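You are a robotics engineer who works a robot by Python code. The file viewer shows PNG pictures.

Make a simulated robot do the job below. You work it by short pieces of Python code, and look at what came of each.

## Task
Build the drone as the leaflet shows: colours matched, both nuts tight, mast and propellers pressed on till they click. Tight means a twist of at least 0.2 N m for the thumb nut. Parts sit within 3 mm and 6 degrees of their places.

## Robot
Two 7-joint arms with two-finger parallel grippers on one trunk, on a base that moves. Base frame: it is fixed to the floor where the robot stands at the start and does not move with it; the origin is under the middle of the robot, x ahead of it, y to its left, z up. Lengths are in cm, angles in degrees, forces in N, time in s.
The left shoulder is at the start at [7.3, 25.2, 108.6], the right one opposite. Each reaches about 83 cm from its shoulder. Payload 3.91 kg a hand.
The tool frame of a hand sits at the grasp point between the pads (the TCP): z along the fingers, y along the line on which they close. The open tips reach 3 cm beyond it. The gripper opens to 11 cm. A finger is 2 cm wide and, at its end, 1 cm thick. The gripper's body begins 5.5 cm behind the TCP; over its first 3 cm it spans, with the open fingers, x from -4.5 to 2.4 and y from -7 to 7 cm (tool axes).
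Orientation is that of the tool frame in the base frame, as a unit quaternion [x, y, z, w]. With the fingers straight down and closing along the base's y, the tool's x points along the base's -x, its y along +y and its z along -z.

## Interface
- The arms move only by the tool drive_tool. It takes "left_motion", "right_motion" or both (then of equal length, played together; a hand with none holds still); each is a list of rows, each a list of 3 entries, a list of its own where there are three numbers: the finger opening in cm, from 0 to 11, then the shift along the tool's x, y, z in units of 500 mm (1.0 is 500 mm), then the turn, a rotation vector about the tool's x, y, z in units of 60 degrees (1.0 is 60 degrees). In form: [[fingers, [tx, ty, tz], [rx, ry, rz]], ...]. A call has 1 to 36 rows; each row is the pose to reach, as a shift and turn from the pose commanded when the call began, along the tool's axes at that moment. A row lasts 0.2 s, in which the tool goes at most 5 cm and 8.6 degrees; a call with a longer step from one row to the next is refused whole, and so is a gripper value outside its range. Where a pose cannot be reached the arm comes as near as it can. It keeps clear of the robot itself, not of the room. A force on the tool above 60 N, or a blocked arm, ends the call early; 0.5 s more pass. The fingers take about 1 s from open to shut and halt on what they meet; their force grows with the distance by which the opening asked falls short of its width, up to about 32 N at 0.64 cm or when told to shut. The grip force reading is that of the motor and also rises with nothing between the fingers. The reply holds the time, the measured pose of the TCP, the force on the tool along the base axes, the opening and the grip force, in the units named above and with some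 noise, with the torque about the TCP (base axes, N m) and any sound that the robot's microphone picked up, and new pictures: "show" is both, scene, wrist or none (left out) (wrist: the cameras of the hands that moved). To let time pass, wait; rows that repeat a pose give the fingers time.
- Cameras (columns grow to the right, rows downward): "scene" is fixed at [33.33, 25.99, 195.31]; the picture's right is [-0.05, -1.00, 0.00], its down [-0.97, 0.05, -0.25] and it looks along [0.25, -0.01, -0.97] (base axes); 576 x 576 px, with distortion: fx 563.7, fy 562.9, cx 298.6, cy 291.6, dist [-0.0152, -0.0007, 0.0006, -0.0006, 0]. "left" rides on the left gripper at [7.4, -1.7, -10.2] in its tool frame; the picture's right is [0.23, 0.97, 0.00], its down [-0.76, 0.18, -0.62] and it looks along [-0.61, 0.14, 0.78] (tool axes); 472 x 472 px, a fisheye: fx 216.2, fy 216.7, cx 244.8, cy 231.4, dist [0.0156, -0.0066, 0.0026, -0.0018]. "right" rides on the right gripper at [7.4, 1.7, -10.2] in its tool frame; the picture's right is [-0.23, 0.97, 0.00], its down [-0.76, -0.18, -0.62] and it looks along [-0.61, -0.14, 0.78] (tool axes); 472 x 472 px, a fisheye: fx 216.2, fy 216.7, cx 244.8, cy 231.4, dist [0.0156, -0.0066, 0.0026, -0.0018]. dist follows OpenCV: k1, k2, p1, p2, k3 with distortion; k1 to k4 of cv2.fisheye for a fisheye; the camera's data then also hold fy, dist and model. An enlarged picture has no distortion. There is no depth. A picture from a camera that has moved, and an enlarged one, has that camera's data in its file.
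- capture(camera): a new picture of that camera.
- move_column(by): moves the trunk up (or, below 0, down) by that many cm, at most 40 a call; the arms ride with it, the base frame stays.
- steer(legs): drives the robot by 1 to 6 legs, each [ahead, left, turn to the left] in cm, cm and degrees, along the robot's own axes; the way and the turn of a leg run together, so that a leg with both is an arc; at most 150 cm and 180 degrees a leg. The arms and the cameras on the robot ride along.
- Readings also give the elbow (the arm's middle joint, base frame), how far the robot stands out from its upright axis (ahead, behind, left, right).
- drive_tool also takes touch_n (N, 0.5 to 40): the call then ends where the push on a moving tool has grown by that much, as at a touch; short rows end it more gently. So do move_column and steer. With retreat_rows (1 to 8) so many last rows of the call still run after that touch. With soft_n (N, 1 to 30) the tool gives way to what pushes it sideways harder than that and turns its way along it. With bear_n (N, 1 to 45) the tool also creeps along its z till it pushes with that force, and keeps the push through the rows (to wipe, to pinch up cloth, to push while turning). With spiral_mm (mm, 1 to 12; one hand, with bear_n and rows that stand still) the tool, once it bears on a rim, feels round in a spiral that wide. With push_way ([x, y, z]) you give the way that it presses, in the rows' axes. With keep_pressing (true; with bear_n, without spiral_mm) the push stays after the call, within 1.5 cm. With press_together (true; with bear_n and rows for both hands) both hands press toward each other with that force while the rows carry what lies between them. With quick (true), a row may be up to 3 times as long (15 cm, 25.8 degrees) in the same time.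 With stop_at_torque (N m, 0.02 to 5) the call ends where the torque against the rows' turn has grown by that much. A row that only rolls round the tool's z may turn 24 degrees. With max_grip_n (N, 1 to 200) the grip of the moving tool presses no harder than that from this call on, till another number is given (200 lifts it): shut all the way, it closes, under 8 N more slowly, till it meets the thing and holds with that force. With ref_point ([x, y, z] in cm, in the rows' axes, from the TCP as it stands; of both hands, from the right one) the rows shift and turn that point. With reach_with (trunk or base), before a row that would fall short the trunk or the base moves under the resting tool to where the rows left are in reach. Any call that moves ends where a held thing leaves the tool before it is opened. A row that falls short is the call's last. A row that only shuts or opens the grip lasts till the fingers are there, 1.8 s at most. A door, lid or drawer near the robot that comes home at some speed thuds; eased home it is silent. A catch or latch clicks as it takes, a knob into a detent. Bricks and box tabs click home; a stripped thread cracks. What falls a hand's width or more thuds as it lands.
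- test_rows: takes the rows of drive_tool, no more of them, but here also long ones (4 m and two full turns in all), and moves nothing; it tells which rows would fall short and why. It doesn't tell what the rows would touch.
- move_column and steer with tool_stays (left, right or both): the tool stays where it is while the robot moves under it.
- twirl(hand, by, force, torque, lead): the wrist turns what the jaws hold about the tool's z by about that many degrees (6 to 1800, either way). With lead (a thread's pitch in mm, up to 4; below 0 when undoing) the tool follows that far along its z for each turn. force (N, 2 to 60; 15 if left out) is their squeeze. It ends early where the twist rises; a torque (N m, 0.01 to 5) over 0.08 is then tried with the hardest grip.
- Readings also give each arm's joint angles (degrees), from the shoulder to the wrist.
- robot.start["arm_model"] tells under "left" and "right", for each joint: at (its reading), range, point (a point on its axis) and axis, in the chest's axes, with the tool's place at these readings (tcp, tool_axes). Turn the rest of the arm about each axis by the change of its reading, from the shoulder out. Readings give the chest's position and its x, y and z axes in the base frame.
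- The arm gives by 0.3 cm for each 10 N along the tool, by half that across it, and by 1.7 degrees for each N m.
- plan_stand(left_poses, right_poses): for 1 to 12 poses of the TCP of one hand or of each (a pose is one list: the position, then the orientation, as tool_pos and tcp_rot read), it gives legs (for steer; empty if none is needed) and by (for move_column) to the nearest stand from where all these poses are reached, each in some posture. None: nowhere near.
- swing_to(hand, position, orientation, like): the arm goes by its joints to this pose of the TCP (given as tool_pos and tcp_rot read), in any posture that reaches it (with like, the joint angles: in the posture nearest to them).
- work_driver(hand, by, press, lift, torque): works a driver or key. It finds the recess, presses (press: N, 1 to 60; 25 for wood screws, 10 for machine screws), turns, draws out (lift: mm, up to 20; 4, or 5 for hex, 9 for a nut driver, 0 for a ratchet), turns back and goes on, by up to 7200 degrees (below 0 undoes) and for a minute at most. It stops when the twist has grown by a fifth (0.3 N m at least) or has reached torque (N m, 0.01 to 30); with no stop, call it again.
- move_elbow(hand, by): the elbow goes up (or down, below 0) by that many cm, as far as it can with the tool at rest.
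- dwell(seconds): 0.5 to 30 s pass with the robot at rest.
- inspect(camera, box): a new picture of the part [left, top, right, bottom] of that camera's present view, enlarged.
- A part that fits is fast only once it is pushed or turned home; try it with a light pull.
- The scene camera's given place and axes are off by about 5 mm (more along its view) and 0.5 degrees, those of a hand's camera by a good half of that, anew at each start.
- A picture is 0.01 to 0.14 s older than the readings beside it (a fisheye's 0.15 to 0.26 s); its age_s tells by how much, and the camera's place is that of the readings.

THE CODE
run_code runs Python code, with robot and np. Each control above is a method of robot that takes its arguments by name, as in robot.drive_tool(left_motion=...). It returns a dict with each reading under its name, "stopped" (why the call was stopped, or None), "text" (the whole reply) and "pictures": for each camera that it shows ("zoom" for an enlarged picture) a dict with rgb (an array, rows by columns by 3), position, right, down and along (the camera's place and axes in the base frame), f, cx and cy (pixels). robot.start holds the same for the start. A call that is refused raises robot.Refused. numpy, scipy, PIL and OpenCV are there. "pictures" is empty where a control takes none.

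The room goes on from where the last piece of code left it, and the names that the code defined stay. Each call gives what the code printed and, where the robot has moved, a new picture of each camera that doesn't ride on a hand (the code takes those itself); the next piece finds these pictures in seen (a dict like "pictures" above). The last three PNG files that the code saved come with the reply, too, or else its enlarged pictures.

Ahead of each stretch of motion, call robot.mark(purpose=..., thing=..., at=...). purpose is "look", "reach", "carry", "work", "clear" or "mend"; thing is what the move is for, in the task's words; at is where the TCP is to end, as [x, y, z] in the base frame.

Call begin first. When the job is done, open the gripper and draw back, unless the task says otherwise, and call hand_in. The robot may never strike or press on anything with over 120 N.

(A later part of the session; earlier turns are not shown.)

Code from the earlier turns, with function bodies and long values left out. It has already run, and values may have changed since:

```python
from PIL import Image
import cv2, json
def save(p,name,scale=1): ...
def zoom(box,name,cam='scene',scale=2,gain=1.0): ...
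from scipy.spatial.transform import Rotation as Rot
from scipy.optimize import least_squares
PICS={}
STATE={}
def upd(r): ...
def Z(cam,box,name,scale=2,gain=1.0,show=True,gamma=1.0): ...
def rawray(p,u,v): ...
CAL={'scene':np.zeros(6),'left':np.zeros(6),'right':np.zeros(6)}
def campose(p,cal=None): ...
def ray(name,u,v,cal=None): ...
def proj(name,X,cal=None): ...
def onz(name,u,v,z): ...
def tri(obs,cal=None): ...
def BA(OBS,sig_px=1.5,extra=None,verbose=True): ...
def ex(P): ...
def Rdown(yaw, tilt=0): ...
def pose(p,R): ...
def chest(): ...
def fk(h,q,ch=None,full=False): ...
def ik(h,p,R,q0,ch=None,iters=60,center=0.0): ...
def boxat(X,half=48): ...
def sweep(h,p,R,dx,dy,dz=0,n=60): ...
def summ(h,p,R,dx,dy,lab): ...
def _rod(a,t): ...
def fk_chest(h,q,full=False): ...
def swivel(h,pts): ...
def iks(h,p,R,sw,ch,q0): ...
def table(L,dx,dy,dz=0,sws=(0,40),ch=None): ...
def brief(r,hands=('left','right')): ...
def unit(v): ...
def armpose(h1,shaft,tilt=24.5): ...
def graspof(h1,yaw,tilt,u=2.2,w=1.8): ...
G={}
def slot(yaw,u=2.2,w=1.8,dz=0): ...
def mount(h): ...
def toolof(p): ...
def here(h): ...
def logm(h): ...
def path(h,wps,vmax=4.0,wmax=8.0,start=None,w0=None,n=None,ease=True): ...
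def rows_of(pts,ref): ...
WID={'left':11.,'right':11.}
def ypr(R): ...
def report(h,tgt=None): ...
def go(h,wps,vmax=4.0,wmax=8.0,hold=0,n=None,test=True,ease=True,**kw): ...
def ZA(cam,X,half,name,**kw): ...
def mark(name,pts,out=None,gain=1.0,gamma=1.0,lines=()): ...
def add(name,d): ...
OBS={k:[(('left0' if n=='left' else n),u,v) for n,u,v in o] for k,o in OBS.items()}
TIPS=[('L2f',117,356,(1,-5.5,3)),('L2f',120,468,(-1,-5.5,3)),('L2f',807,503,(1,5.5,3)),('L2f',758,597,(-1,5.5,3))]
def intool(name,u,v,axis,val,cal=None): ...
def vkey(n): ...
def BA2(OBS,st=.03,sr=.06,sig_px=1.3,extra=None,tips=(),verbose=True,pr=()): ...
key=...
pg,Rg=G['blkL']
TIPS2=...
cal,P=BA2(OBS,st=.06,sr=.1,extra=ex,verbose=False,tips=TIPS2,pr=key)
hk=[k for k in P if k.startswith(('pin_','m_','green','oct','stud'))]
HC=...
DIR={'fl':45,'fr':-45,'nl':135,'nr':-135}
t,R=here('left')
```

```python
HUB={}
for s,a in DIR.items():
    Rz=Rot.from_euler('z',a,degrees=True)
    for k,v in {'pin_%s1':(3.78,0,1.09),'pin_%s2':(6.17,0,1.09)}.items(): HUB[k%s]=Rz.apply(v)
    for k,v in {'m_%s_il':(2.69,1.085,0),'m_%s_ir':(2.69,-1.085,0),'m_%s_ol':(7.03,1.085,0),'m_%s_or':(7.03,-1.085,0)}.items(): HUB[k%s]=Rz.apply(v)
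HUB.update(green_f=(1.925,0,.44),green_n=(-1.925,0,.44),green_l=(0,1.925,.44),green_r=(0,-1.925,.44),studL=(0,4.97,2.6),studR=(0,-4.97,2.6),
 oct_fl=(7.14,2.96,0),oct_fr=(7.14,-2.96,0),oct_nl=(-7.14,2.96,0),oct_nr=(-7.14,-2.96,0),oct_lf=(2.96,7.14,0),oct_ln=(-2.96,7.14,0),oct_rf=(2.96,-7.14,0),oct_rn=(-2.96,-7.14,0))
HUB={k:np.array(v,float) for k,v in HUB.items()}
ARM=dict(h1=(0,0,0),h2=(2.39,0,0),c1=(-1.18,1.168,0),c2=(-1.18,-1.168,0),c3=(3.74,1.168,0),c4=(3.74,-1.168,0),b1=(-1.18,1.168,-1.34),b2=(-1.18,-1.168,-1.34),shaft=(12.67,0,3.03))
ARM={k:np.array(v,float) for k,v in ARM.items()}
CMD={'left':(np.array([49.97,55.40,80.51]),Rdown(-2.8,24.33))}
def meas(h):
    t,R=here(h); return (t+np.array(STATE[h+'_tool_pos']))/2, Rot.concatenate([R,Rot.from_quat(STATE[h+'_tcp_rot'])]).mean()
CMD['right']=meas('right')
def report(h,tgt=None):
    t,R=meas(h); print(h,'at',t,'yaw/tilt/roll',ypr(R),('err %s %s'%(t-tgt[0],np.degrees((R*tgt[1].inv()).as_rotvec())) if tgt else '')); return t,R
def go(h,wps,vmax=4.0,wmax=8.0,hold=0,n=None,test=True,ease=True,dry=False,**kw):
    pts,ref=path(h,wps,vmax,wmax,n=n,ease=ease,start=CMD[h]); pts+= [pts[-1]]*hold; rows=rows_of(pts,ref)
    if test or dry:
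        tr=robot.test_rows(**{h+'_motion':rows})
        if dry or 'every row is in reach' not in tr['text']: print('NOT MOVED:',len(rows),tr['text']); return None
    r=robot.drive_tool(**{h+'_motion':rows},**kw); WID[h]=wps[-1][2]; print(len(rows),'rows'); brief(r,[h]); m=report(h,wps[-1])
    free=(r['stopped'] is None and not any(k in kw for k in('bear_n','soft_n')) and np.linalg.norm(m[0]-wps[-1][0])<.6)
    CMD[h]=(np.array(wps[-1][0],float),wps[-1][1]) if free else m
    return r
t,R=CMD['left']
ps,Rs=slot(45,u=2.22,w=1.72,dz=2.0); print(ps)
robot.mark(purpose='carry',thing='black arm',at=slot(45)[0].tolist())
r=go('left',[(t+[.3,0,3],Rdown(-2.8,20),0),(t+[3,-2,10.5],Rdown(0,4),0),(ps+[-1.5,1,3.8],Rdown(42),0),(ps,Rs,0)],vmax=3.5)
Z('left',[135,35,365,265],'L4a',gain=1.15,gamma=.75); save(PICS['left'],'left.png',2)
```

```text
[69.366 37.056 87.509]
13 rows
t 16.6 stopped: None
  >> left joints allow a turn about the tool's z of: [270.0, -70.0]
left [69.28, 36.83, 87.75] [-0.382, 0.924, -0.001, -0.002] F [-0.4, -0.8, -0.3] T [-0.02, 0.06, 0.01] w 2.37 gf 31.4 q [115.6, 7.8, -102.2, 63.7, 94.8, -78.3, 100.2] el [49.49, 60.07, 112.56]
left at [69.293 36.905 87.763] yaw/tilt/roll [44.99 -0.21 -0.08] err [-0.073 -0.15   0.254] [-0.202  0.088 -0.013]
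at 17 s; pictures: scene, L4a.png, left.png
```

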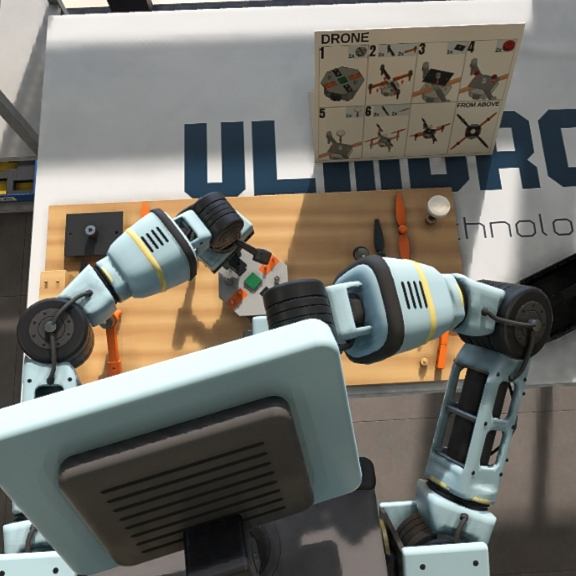

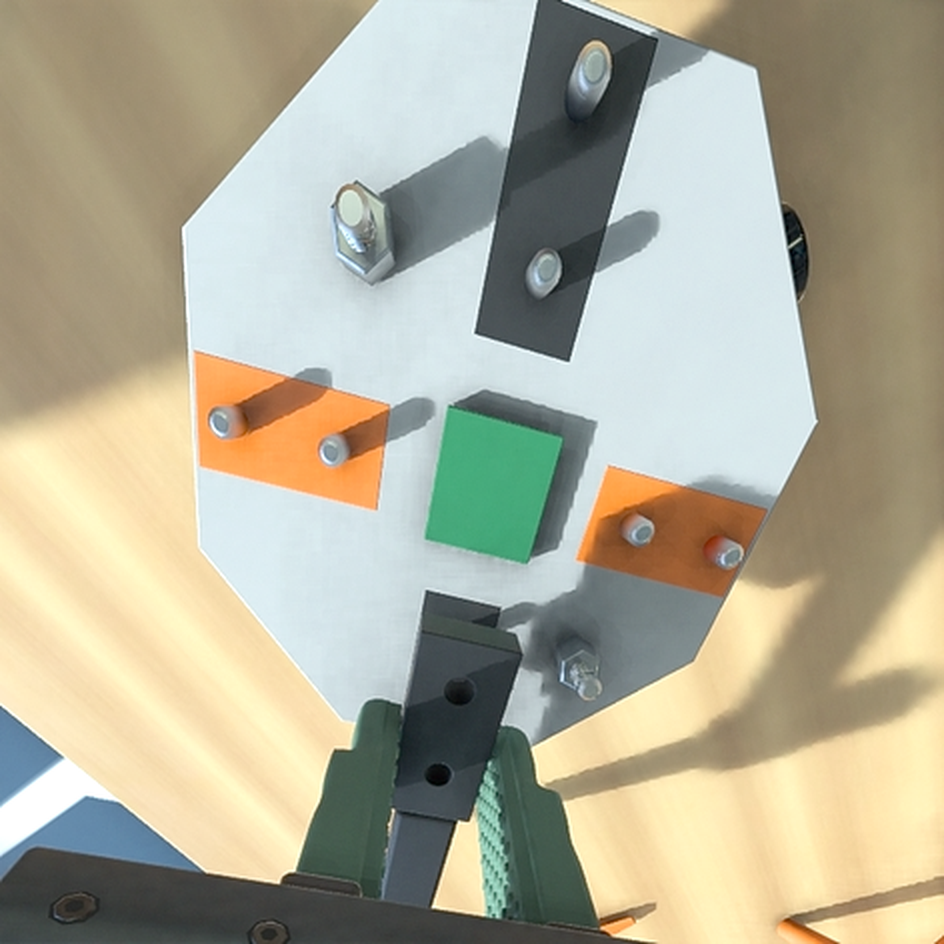

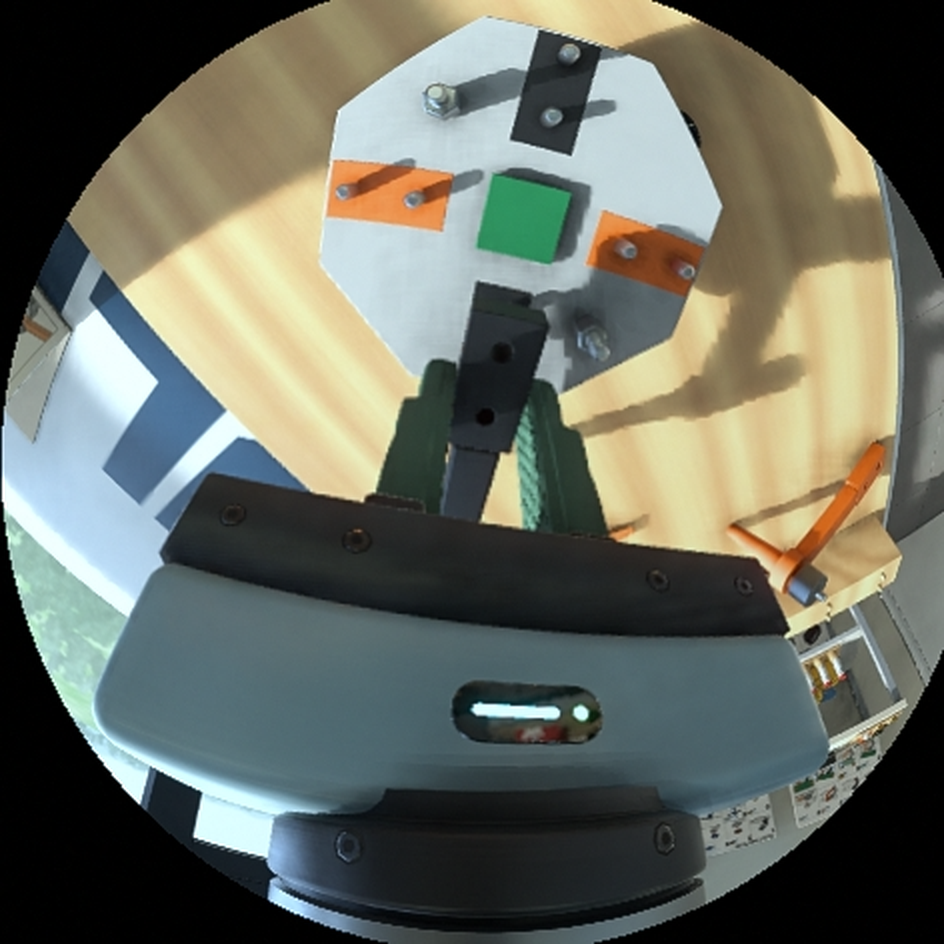

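```python
def projt(name,Xt):
    t,R=toolof(PICS[name]); return proj(name,t+R.apply(Xt))
def pnp(obs,model,t0,R0,prior=None,verbose=True):
    """obs: {pic:{key:(u,v)}} ; pose of the model in the tool frame"""
    items=[(n,k,uv) for n,d in obs.items() for k,uv in d.items()]
    def f(x):
        R=Rot.from_rotvec(x[3:])*R0
        res=[np.ravel(projt(n,x[:3]+R.apply(np.array([model[k] for k in d])))-np.array(list(d.values()),float)) for n,d in obs.items()]
        if prior is not None: res.append(np.r_[x[:3]-t0,np.degrees(x[3:])]/np.array(prior))
        return np.concatenate(res)
    s=least_squares(f,np.r_[t0,0,0,0],loss='soft_l1',f_scale=2); R=Rot.from_rotvec(s.x[3:])*R0
    e=np.linalg.norm(s.fun[:2*len(items)].reshape(-1,2),axis=1); cov=np.linalg.inv(s.jac.T@s.jac); sd=np.sqrt(np.diag(cov))
    if verbose: print('pnp t',s.x[:3],'dR',np.degrees(s.x[3:]),'rms',round(float(np.sqrt((e**2).mean())),2),'sd',sd[:3],np.degrees(sd[3:]),[(it[1],round(float(x),1)) for it,x in zip(items,e) if x>2.5])
    return s.x[:3],R
def hubinit(h):
    t,R=meas(h); return R.inv().apply(HC-t),R.inv()
def nearest(name,model,t0,R0,pts,tol=25):
    ks=list(model); uv=projt(name,t0+R0.apply(np.array([model[k] for k in ks]))); out={}
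    for p in pts:
        d=np.linalg.norm(uv-p,axis=1); i=d.argmin()
        if d[i]<tol: out[ks[i]]=p
        else: print('unmatched',p,ks[i],d[i])
    return out
th,Rh=hubinit('left')
o4=nearest('L4a',HUB,th,Rh,[(594,66),(545,270),(224,421),(332,451),(640,531),(731,556),(475,333),(570,361),(658,37),(449,406),(562,436),(527,563),(425,539),(390,406),(377,510),(195,351),(201,466),(609,465),(577,560),(767,510),(722,597),(426,591),(500,607),(182,227),(199,548),(756,70),(818,421),(696,660),(352,208),(588,688)])
th,Rh=pnp({'L4a':o4},HUB,th,Rh)
t,R=meas('left'); print(t+R.apply(th),(R*Rh).as_euler('ZYX',degrees=True))
Z('left',[205,140,295,235],'L4b',gain=1.6,gamma=.75)
```

```text
pnp t [ 5.954 -0.124  5.655] dR [-0.075 -0.072 -0.662] rms 1.77 sd [0.004 0.005 0.015] [0.161 0.185 0.045] [('pin_fr2', 3.4), ('pin_nl1', 3.2), ('m_nr_or', 3.4), ('oct_ln', 3.1), ('studL', 3.4)]
[65.161 32.588 82.129] [0.662 0.003 0.105]
at 17 s; pictures: L4b.png
```

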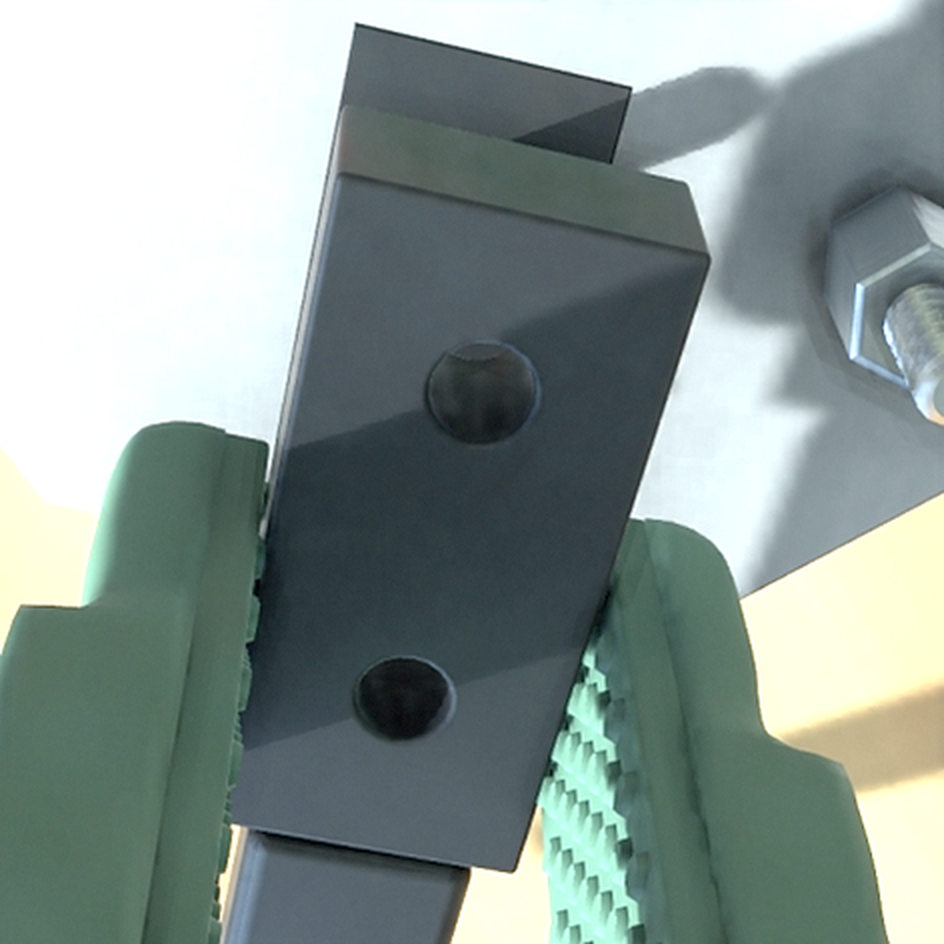

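```python
HUB={k:v*1.005 for k,v in HUB.items()}; ARM={k:v*1.004 for k,v in ARM.items()}
RA0=Rot.from_quat([0,1,0,0])
def pnp_free(name,obs,model,t0,R0):
    # also frees the heights of pins, studs and the green board
    def mod(x): return {k:v+[0,0,x[0] if k.startswith('pin') else x[1] if k.startswith('stud') else x[2] if k.startswith('green') else 0] for k,v in model.items()}
    def f(x):
        m=mod(x[6:]); R=Rot.from_rotvec(x[3:6])*R0
        return np.ravel(projt(name,x[:3]+R.apply(np.array([m[k] for k in obs])))-np.array(list(obs.values()),float))
    s=least_squares(f,np.r_[t0,np.zeros(6)],loss='soft_l1',f_scale=2); print(s.x[:3],np.degrees(s.x[3:6]),s.x[6:],np.sqrt((s.fun**2).mean()*2)); print({k:np.round(e,1).tolist() for k,e in zip(obs,s.fun.reshape(-1,2))})
    return mod(s.x[6:])
pnp_free('L4a',o4,HUB,th,Rh)
th,Rh=pnp({'L4a':o4},HUB,th,Rh)
oa={'c2':(337,173),'c1':(711,259),'b2':(343,105),'b1':(687,183),'h1':(484,392),'h2':(405,698),'c3':(515,873)}
ta,Ra=pnp({'L4b':oa},ARM,np.array([2.22,0,1.8]),RA0)
def arm_vs_slot(ta,Ra,th,Rh,yaw):
    Rs=Rh*Rot.from_euler('z',yaw,degrees=True)
    for k,rr in(('h1',3.8),('h2',6.2)):
        b=ta+Ra.apply(ARM[k]+[0,0,-1.345]); print(k,'bottom minus pin foot (along, across, up)',Rs.inv().apply(b-th)-[rr,0,0])
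    print('turn of arm in slot axes (roll,pitch,yaw)',np.degrees((Rs.inv()*Ra).as_rotvec()))
arm_vs_slot(ta,Ra,th,Rh,45)
```

```text
[ 5.947 -0.117  5.709] [-0.036 -0.16   0.007] [-0.071 -0.108 -0.034] 1.6854710978814849
{'pin_nr2': [-1.1, 3.4], 'pin_nr1': [0.7, -0.8], 'pin_fr2': [-2.3, 1.3], 'pin_fr1': [-1.0, -0.1], 'pin_nl1': [2.2, 1.3], 'pin_nl2': [-0.1, -0.5], 'm_nr_il': [-0.4, -0.3], 'm_nr_ir': [-0.8, 0.2], 'm_nr_or': [-0.4, 3.1], 'green_r': [-0.2, -0.7], 'green_n': [1.4, 1.5], 'green_l': [0.2, -0.3], 'green_f': [0.2, -1.4], 'm_fr_ir': [-0.2, -1.7], 'm_fr_il': [-0.5, 0.1], 'm_fr_or': [-0.3, -0.8], 'm_fr_ol': [-1.0, -0.1], 'm_nl_il': [-0.9, -0.2], 'm_nl_ir': [-1.1, -0.1], 'm_nl_ol': [0.7, -1.0], 'm_nl_or': [0.9, -0.4], 'm_fl_ir': [-0.0, -1.2], 'm_fl_il': [1.5, 0.4], 'oct_rf': [1.2, -0.6], 'oct_fr': [0.4, -0.2], 'oct_nr': [1.8, -1.9], 'oct_nl': [-0.2, -0.8], 'oct_ln': [-2.4, 1.7], 'studR': [0.1, 1.3], 'studL': [2.3, 0.4]}
pnp t [ 5.946 -0.116  5.735] dR [-0.  0.  0.] rms 1.77 sd [0.004 0.005 0.015] [0.161 0.184 0.045] [('pin_fr2', 3.4), ('pin_nl1', 3.2), ('m_nr_or', 3.4), ('oct_ln', 3.1), ('studL', 3.4)]
pnp t [ 2.202 -0.029  1.827] dR [-0.011  0.002 -0.684] rms 2.12 sd [0.009 0.006 0.024] [0.309 0.229 0.105] [('c1', 3.2), ('h1', 2.8)]
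h1 bottom minus pin foot (along, across, up) [-0.043  0.05   2.545]
h2 bottom minus pin foot (along, across, up) [-0.043  0.051  2.533]
turn of arm in slot axes (roll,pitch,yaw) [-0.144  0.28   0.01 ]
at 17 s; pictures: none, as the robot has not moved
```

```python
for k,uv in oa.items(): print(k,intool('L4b',*uv,2,1.827 if k[0]!='b' else 3.17))
print(intool('L4b',267,442,2,3),intool('L4b',631,519,2,3))
def markt(name,pts=(),lines=(),**kw):
    t,R=toolof(PICS[name]); mark(name,[t+R.apply(p) for p in pts],lines=[t+R.apply(np.array(l)) for l in lines],**kw)
def circ(c,r,R=None,n=40):
    a=np.linspace(0,2*np.pi,n); X=np.stack([r*np.cos(a),r*np.sin(a),0*a],1); return np.array(c)+(R.apply(X) if R is not None else X)
markt('L4a',[th+Rh.apply(v) for v in HUB.values()],gain=1.1,gamma=.8)
markt('L4b',[ta+Ra.apply(v) for v in ARM.values()]+[th+Rh.apply(v) for v in HUB.values()],lines=[circ(ta+Ra.apply(ARM[k]),.36,Ra) for k in('h1','h2')],gain=1.6,gamma=.75)
print({k:v for k,v in PICS['L4b'].items() if k!='rgb'})
```

```text
c2 [ 3.375 -1.228  1.827]
c1 [3.383 1.14  1.827]
b2 [ 3.37  -1.227  3.17 ]
b1 [3.396 1.131 3.17 ]
h1 [ 2.216 -0.017  1.827]
h2 [-0.182  0.006  1.827]
c3 [-1.543  1.187  1.827]
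[ 0.989 -1.287  3.   ] [0.992 1.454 3.   ]
{'position': array([65.3 , 30.56, 98.  ]), 'right': array([-0.85 ,  0.527, -0.002]), 'down': array([0.413, 0.667, 0.62 ]), 'along': array([ 0.328,  0.526, -0.785]), 'f': 998.0, 'cx': 209.3, 'cy': 455.2, 'age_s': 0.229, 'cam': 'left', 'scale': 2, 'tpos': array([69.28, 36.83, 87.75]), 'trot': array([-0.382,  0.924, -0.001, -0.002])}
at 17 s; pictures: L4a.png, L4b.png
```

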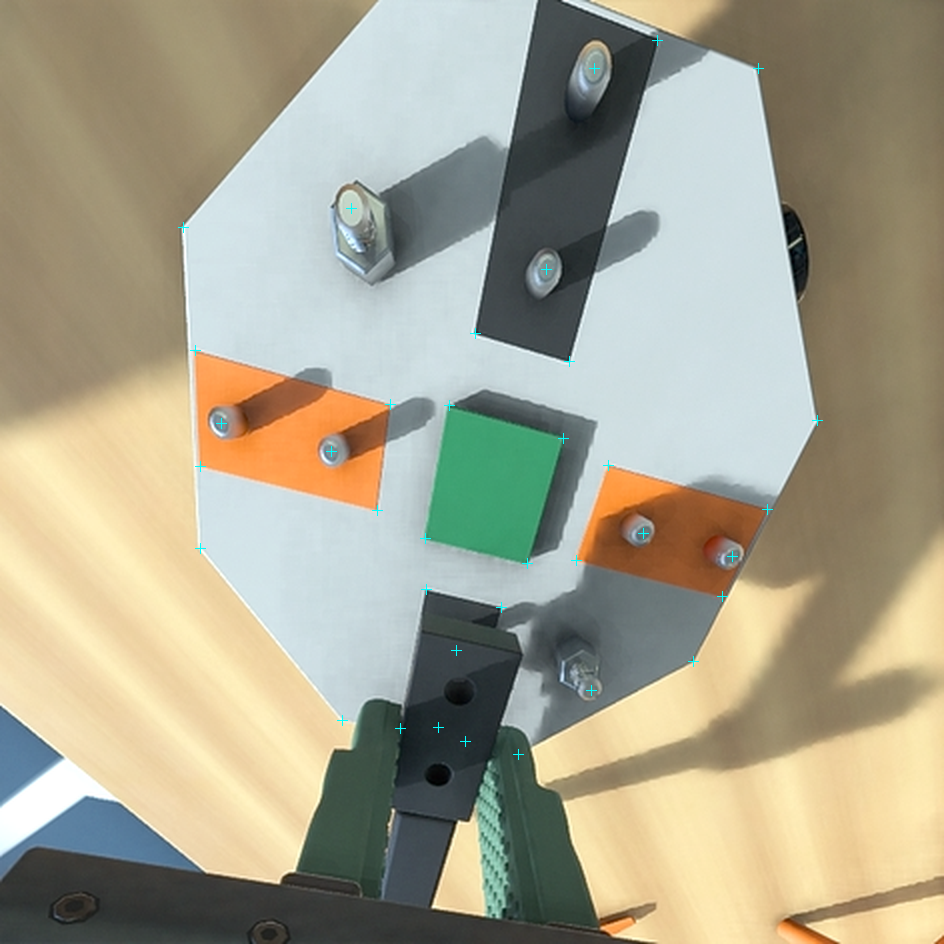

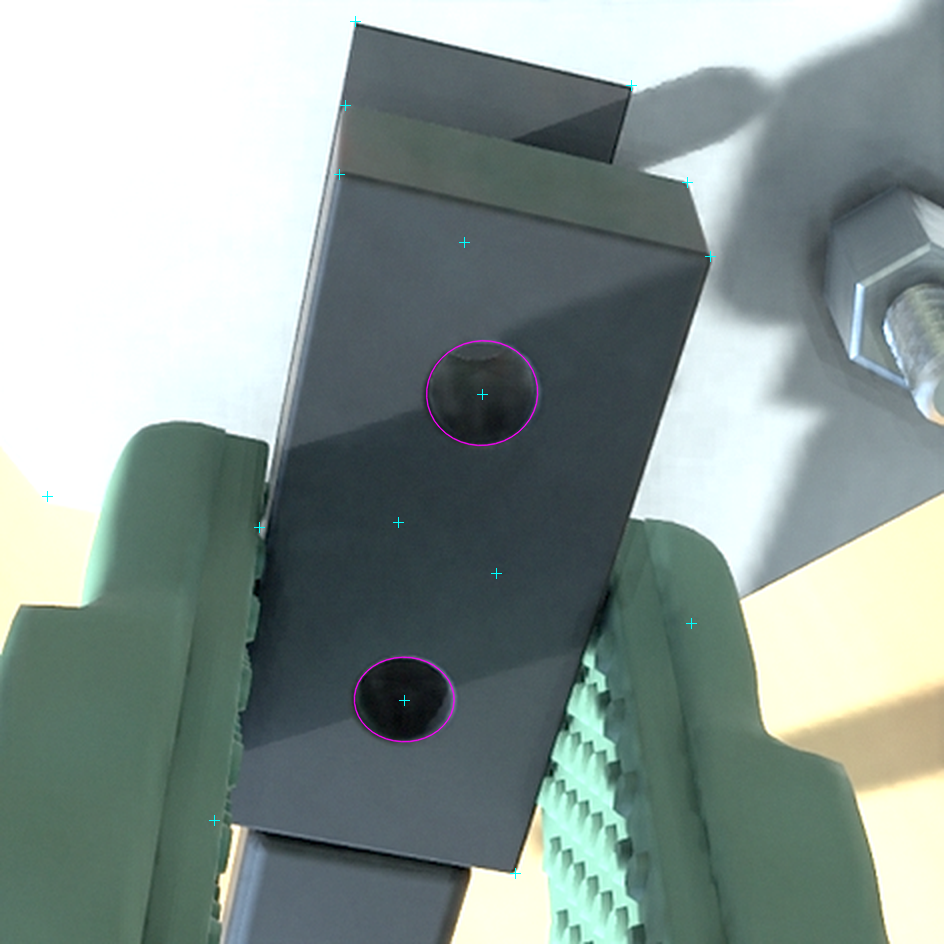

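```python
def seat_delta(ta,Ra,th,Rh,yaw,turn=True):
    Rs=Rh*Rot.from_euler('z',yaw,degrees=True); mid=ta+Ra.apply([1.2,0,-1.345]); goal=th+Rs.apply([5.0,0,0])
    dR=Rs*Ra.inv() if turn else Rot.identity()
    return goal-dR.apply(mid),dR,Rs.apply([0,0,1.])
def rel(h,d,dR=None):
    t,R=CMD[h]; return t+R.apply(d),(R*dR if dR is not None else R)
d,dR,up=seat_delta(ta,Ra,th,Rh,45,turn=False); print(d,up)
z0=CMD['left'][0][2]; m0=meas('left')[0]
r=go('left',[(*rel('left',d+up*1.6),0),(*rel('left',d-up*.15),0)],vmax=.35,touch_n=4)
print('went',meas('left')[0]-m0)
Z('left',[205,140,295,235],'L5b',gain=1.4,gamma=.75)
```

```text
[-0.055 -0.043  2.539] [ 0.005 -0.003 -1.   ]
10 rows
t 18.4 stopped: stopped in row 7 (left hand): the force on the tool changed by as much as was asked; the commanded pose now lies on the row's line, as far along as the tool got
  >> left joints allow a turn about the tool's z of: [270.0, -70.0]
  >> stopped in row 7 (left hand): the force on the tool changed by as much as was asked; the commanded pose now lies on the row's line, as far along as the tool got
left [69.47, 37.06, 86.43] [-0.382, 0.924, -0.001, -0.002] F [-0.1, 1.0, 0.5] T [-0.05, 0.07, 0.04] w 2.37 gf 31.3 q [114.3, 7.5, -102.2, 62.4, 93.9, -77.6, 99.4] el [49.59, 59.95, 111.54]
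left at [69.472 37.111 86.469] yaw/tilt/roll [44.99 -0.2  -0.04] err [0.037 0.046 1.65 ] [-0.17   0.119 -0.013]
went [ 0.18   0.206 -1.294]
at 18 s; pictures: scene, L5b.png
```

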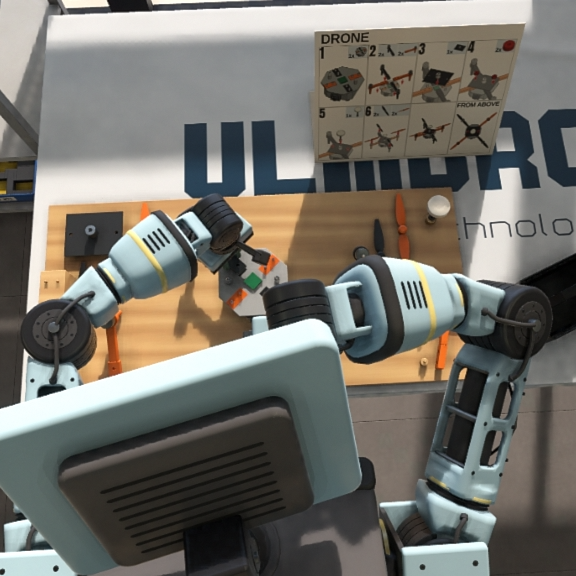

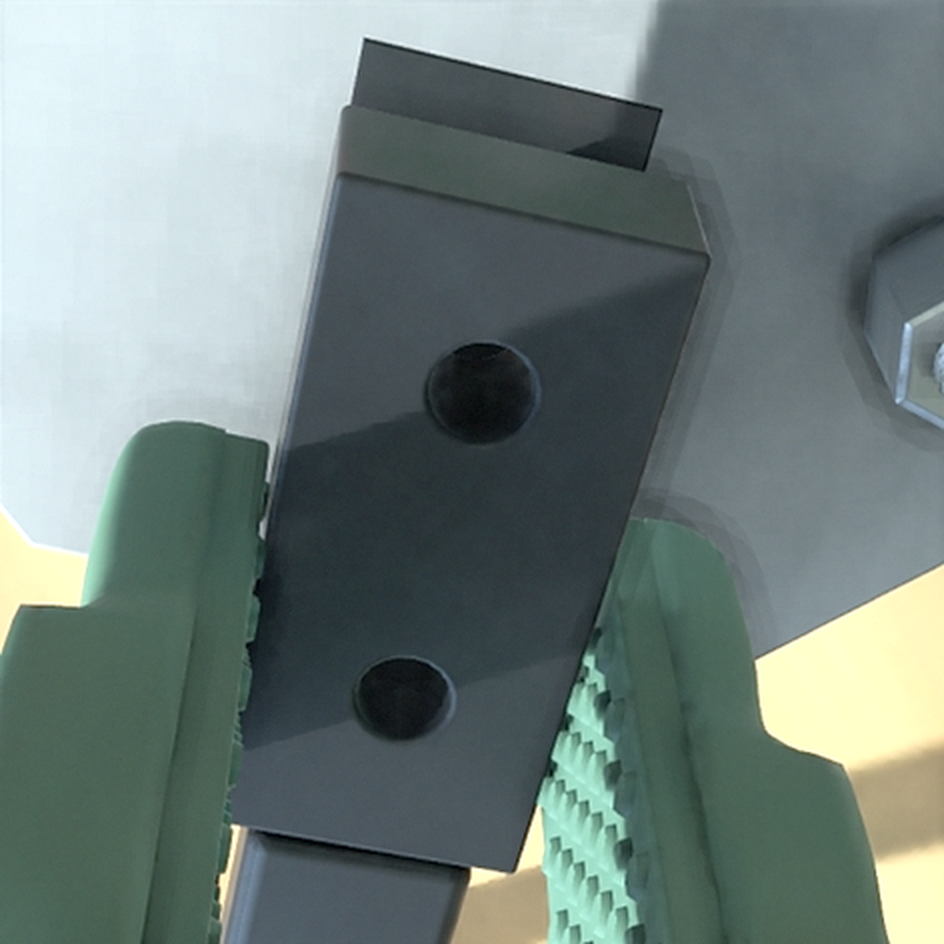

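```python
Z('left',[135,35,365,265],'L5a',gain=1.1,gamma=.8)
print(PICS['L5a']['position'],PICS['L4a']['position'])
```

```text
[65.48 30.73 96.73] [65.3  30.56 98.  ]
at 18 s; pictures: L5a.png
```

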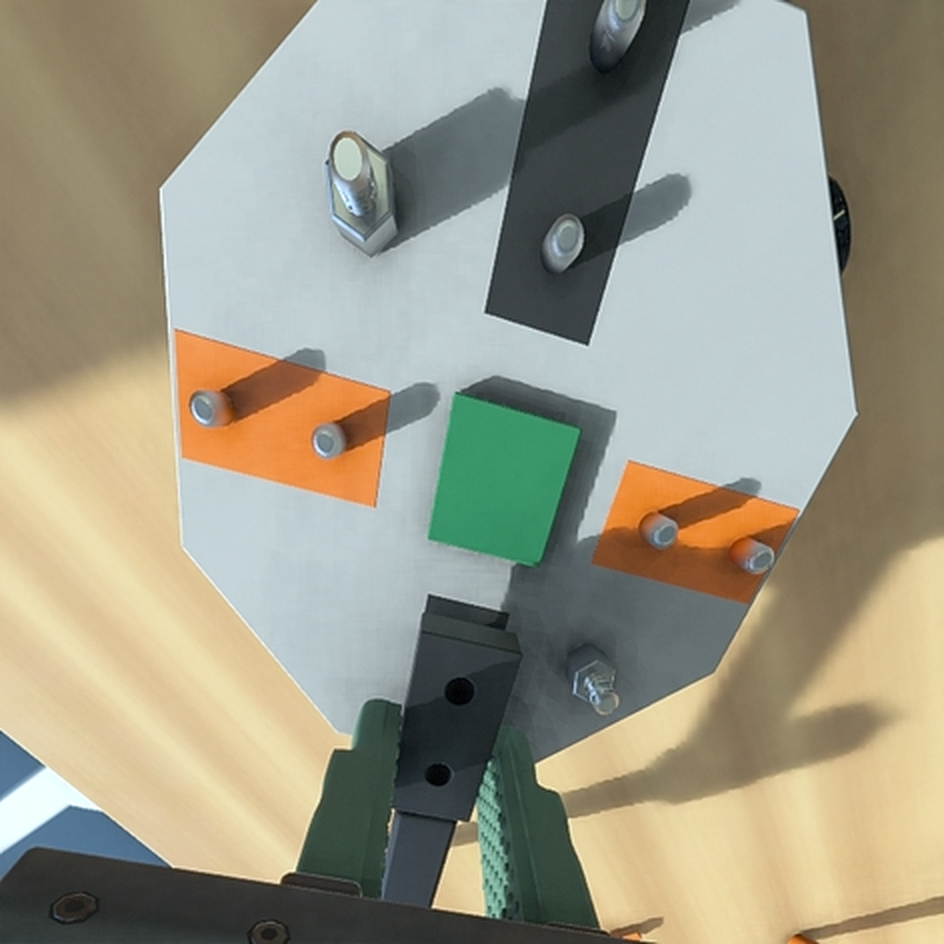

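```python
from scipy.ndimage import map_coordinates, gaussian_filter
def seg(a,b,step=.15,trim=.1):
    a=np.array(a,float); b=np.array(b,float); L=np.linalg.norm(b-a); d=(b-a)/L
    s=np.linspace(trim,L-trim,max(2,int(L/step))); return a+s[:,None]*d, np.tile(d,(len(s),1))
def poly(ps,closed=True,**kw):
    n=len(ps); o=[seg(ps[i],ps[(i+1)%n],**kw) for i in range(n if closed else n-1)]; return np.concatenate([x[0] for x in o]),np.concatenate([x[1] for x in o])
def ring(c,r,a0=0,a1=360,n=36):
    a=np.radians(np.linspace(a0,a1,n,endpoint=(a1-a0<360))); return np.array(c,float)+np.stack([r*np.cos(a),r*np.sin(a),0*a],1),np.stack([-np.sin(a),np.cos(a),0*a],1)
def cat(*es): return np.concatenate([e[0] for e in es]),np.concatenate([e[1] for e in es])
def edges_find(name,X,T,rng,thr):
    p=PICS[name]; s=p['scale']
    if '_g' not in p: p['_g']=gaussian_filter(np.sqrt(p['rgb'].astype(float))*16,(.6,.6,0))
    g=p['_g']; uv=projt(name,X) if p['cam']!='scene' else proj(name,X); uv2=projt(name,X+T*.02) if p['cam']!='scene' else proj(name,X+T*.02)
    tg=uv2-uv; tg/=np.linalg.norm(tg,axis=1)[:,None]; nr=np.stack([-tg[:,1],tg[:,0]],1)
    k=np.arange(-rng,rng+.01,.5); prof=0
    for tt in(-2,0,2):
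        q=(uv[:,None]+nr[:,None]*k[None,:,None]+tg[:,None]*tt+.5)/s-.5
        prof=prof+np.stack([map_coordinates(g[...,c],[q[...,1],q[...,0]],order=1,mode='nearest') for c in range(3)],-1)/3
    gr=np.linalg.norm(prof[:,3:]-prof[:,:-3],axis=2)/1.5; kk=(k[3:]+k[:-3])/2
    i=(gr*np.exp(-(kk/rng)**2*.7)).argmax(1); off=np.zeros(len(X)); 
    for j in range(len(X)):
        a,b=max(0,i[j]-3),min(len(kk),i[j]+4); w=np.clip(gr[j,a:b]-.5*gr[j,i[j]],0,None)+1e-9; off[j]=(w*kk[a:b]).sum()/w.sum()
    H=g.shape[0]*s; ok=(gr[np.arange(len(X)),i]>thr)&(uv.min(1)>rng+3)&(uv.max(1)<H-rng-3)&(i>0)&(i<len(kk)-1)
    return uv+nr*off[:,None],nr,ok
def efit(names,E,t0,R0,rngs=(14,7,4),thr=3,prior=None,mask=None,show=None,verbose=True,**kw):
    X,T=E; t,R=np.array(t0,float),R0
    for rng in rngs:
        data=[]
        for n in names:
            q,nr,ok=edges_find(n,t+R.apply(X),R.apply(T),rng,thr)
            if mask is not None: ok&=mask(n,t+R.apply(X),q)
            data.append((n,X[ok],q[ok],nr[ok]))
        def f(x):
            RR=Rot.from_rotvec(x[3:])*R0
            res=[(((projt if PICS[n]['cam']!='scene' else proj)(n,x[:3]+RR.apply(Xo))-q)*nr).sum(1) for n,Xo,q,nr in data if len(Xo)]
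            if prior is not None: res.append(np.r_[x[:3]-t0,np.degrees(x[3:])]/np.array(prior))
            return np.concatenate(res)
        s=least_squares(f,np.r_[t,(R*R0.inv()).as_rotvec()],loss='cauchy',f_scale=max(.8,rng/6)); t=s.x[:3]; R=Rot.from_rotvec(s.x[3:])*R0
    if verbose: print('efit t',t,'dR',np.degrees(s.x[3:]),'n',len(s.fun),'med',round(float(np.median(abs(s.fun))),2),'inl',int((abs(s.fun)<1.5).sum()))
    if show:
        for n,Xo,q,nr in data:
            if n not in show: continue
            p=PICS[n]; im=np.array(Image.fromarray(np.clip(255*(p['rgb']*kw.get('gain',1.2)/255.)**kw.get('gamma',.75),0,255).astype(np.uint8)).resize((p['rgb'].shape[1]*p['scale'],)*2,Image.LANCZOS))
            pr=(projt if p['cam']!='scene' else proj)
            for u in pr(n,t+R.apply(X)): cv2.circle(im,tuple(np.round(u*8).astype(int).tolist()),8,(255,0,255),-1,cv2.LINE_AA,3)
            Image.fromarray(im).save(n+'.png')
    return t,R
def hubE(slots=('fl','fr','nl','nr'),green=True,octa=True):
    es=[poly([HUB['m_%s_%s'%(s,c)] for c in('ol','il','ir','or')],closed=False) for s in slots]
    if green: es.append(poly([HUB['green_'+c] for c in'flnr']))
    if octa: es.append(poly([HUB['oct_'+c] for c in('fl','lf','ln','nl','nr','rn','rf','fr')],step=.3))
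    return cat(*es)
def nofing(n,X,q):
    # leave out what the fingers, the held block and the gripper's body hide
    t,R=toolof(PICS[n]); o=R.inv().apply(campose(PICS[n])[0]-t); d=X-o
    def at(z): return o+d*((z-o[2])/d[:,2])[:,None]
    a=at(3.15); b=at(1.8); c=at(-5.5)
    hid=((a[:,0]<3.55)&(abs(a[:,1])<1.35))|((b[:,0]<3.55)&(abs(b[:,1])<1.35))|((a[:,0]<1.2)&(abs(a[:,1])<3.8))|(c[:,0]<2.8)
    return ~hid
t4,R4=efit(['L4a','L4b'],hubE(),th,Rh,mask=nofing); arm_vs_slot(ta,Ra,t4,R4,45)
t5,R5=efit(['L5a','L5b'],hubE(),th+[.2,0,-1.3],Rh,mask=nofing,show=['L5a']); arm_vs_slot(ta,Ra,t5,R5,45)
```

```text
efit t [ 5.948 -0.126  5.705] dR [ 0.245 -0.339  0.048] n 434 med 0.3 inl 424
h1 bottom minus pin foot (along, across, up) [-0.026  0.052  2.493]
h2 bottom minus pin foot (along, across, up) [-0.027  0.054  2.467]
turn of arm in slot axes (roll,pitch,yaw) [0.105 0.616 0.056]
efit t [ 6.186 -0.067  4.445] dR [ 0.301 -0.39   0.442] n 412 med 0.34 inl 403
h1 bottom minus pin foot (along, across, up) [0.199 0.019 1.227]
h2 bottom minus pin foot (along, across, up) [0.198 0.038 1.199]
turn of arm in slot axes (roll,pitch,yaw) [0.162 0.667 0.451]
at 18 s; pictures: L5a.png
```

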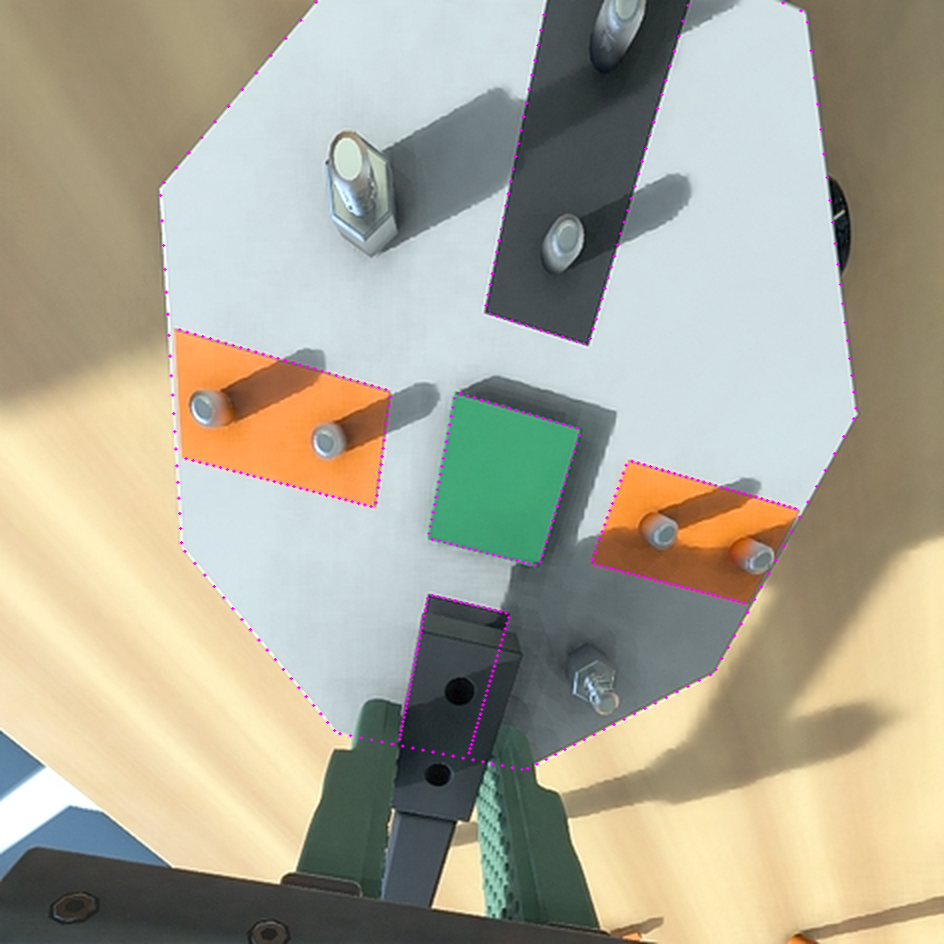

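```python
d,dR,up=seat_delta(ta,Ra,t5,R5,45,turn=False); print(d,up)
m0=meas('left')[0]; hgt=-d@up
r=go('left',[(*rel('left',d+up*hgt),0),(*rel('left',d+up*(hgt-.3)),0),(*rel('left',d-up*.2),0)],vmax=.18,touch_n=6)
print('went',meas('left')[0]-m0)
Z('left',[135,35,365,265],'L6a',show=False); Z('left',[205,140,295,235],'L6b',gain=1.4,gamma=.75)
t6,R6=efit(['L6a','L6b'],hubE(),t5+[-.2,0,-1.2],R5,mask=nofing); arm_vs_slot(ta,Ra,t6,R6,45)
```

```text
[ 0.185 -0.032  1.215] [ 0.012  0.003 -1.   ]
11 rows
t 21.4 stopped: stopped in row 11 (left hand): the force on the tool changed by as much as was asked; the commanded pose now lies on the row's line, as far along as the tool got
  >> left joints allow a turn about the tool's z of: [270.0, -70.0]
  >> stopped in row 11 (left hand): the force on the tool changed by as much as was asked; the commanded pose now lies on the row's line, as far along as the tool got
left [69.38, 36.9, 85.15] [-0.383, 0.924, 0.0, 0.001] F [0.4, 1.7, -0.3] T [0.03, -0.02, -0.01] w 2.37 gf 31.2 q [113.1, 6.9, -102.5, 62.0, 92.7, -76.9, 99.8] el [49.35, 59.69, 111.01]
left at [69.394 36.929 85.219] yaw/tilt/roll [45.02  0.17 -0.05] err [ 0.031 -0.026  0.164] [ 0.255 -0.275  0.032]
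went [-0.078 -0.182 -1.25 ]
efit t [ 5.96  -0.019  3.189] dR [0.065 0.359 0.018] n 381 med 0.36 inl 367
h1 bottom minus pin foot (along, across, up) [-0.042 -0.024 -0.003]
h2 bottom minus pin foot (along, across, up) [-0.042 -0.004 -0.016]
turn of arm in slot axes (roll,pitch,yaw) [0.225 0.307 0.468]
at 21 s; pictures: scene, L6b.png
```

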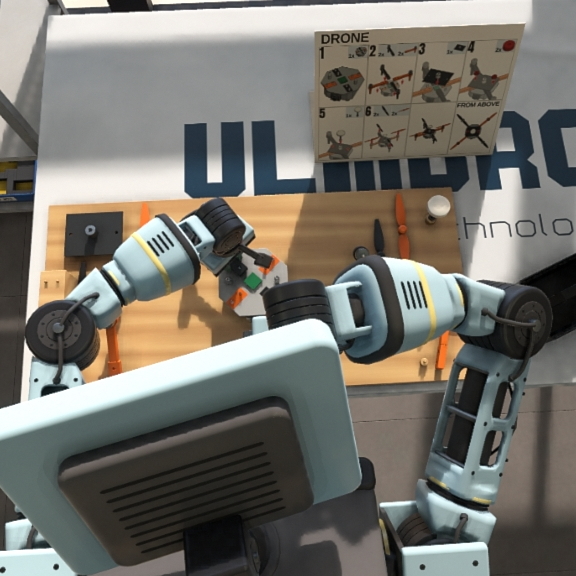

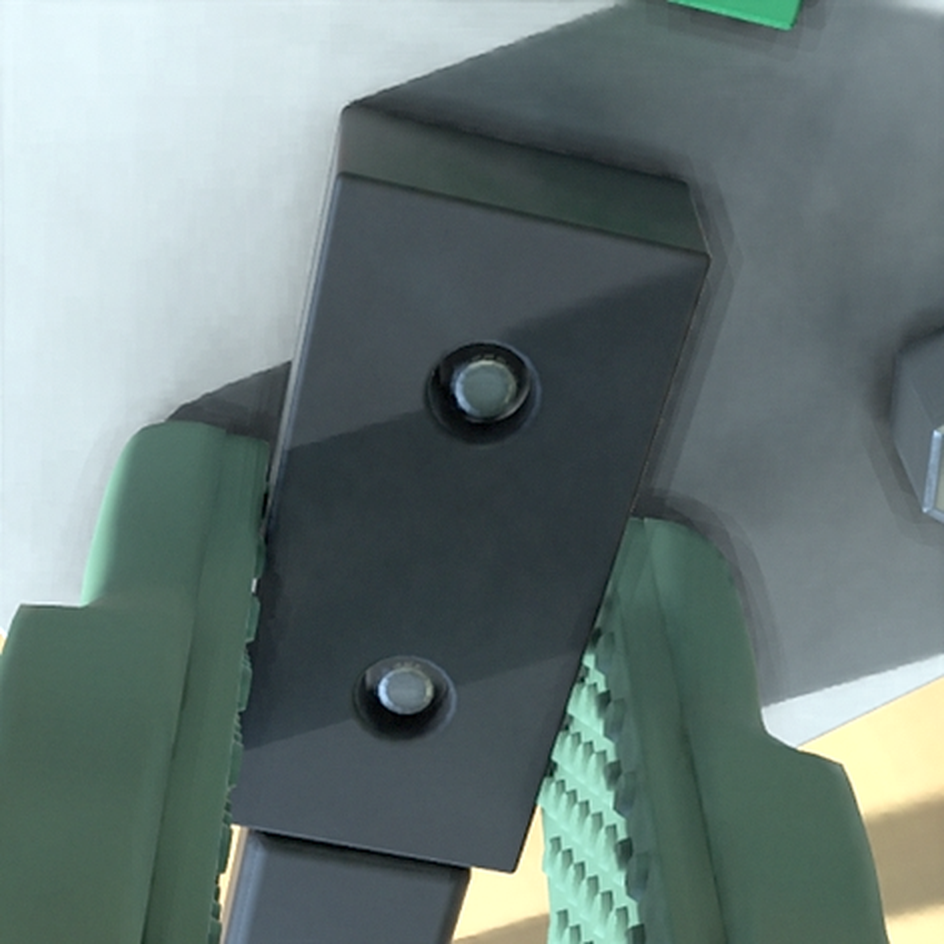

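```python
t,R=meas('left'); HCL=t+R.apply(t6); print('hub seen by left',HCL,(R*R6).as_euler('ZYX',degrees=True))
def settle(h,s=.6):
    r=robot.dwell(seconds=s); upd(r); return report(h,CMD[h])
robot.mark(purpose='clear',thing='black arm',at=(t+[0,0,5]).tolist())
t,R=CMD['left']
r=go('left',[(t,R,3.7)],n=1,ease=False,test=False)
pg,Rg=graspof(*armpose(P['A_orL_h1'],P['orL_shaft'],24.3),u=2.2,w=1.85); print(pg)
robot.mark(purpose='reach',thing='orange arm',at=pg.tolist())
r=go('left',[(t+[0,0,4.5],R,3.9),(np.array([60,47,93]),Rdown(25,5),4.2),(np.array([49.5,60.5,90.5]),Rdown(2,17),4.2),(pg+[-.8,0,4.0],Rdown(0,23),4.2),(pg,Rg,4.2)],vmax=4.2)
settle('left')
Z('left',[205,140,295,235],'L7b',gain=1.0,gamma=.9)
```

```text
hub seen by left [65.203 32.704 82.012] [ 0.234 -0.524  0.15 ]
1 rows
t 21.9 stopped: None
  >> left_mean force: [0.26, 0.46, 0.05]
  >> right_mean force: [-0.11, 0.06, 0.03]
  >> left joints allow a turn about the tool's z of: [270.0, -70.0]
left [69.27, 36.7, 85.25] [-0.382, 0.924, 0.0, 0.002] F [-0.8, 0.8, 0.3] T [0.01, -0.03, 0.01] w 3.77 gf 0.0 q [113.1, 6.9, -102.5, 62.3, 92.7, -76.8, 100.0] el [49.35, 59.69, 111.01]
left at [69.256 36.749 85.271] yaw/tilt/roll [44.91  0.23 -0.04] err [-0.138 -0.179  0.051] [ 0.047 -0.031 -0.107]
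[47.95  61.9   80.613]
14 rows
t 25.2 stopped: None
  >> left joints allow a turn about the tool's z of: [270.0, -90.0]
left [47.74, 61.79, 80.54] [0.0, 0.978, -0.003, 0.208] F [-0.6, 0.3, -0.2] T [0.02, 0.03, -0.01] w 4.16 gf 0.1 q [110.4, 68.6, -120.6, 137.7, 33.9, -64.1, 86.0] el [30.49, 88.42, 110.6]
left at [47.766 61.821 80.599] yaw/tilt/roll [ 0.07 24.1  -0.34] err [-0.184 -0.079 -0.013] [-0.311  0.202 -0.099]
left at [47.769 61.816 80.56 ] yaw/tilt/roll [ 0.06 24.08 -0.34] err [-0.181 -0.084 -0.052] [-0.307  0.222 -0.101]
at 26 s; pictures: scene, L7b.png
```

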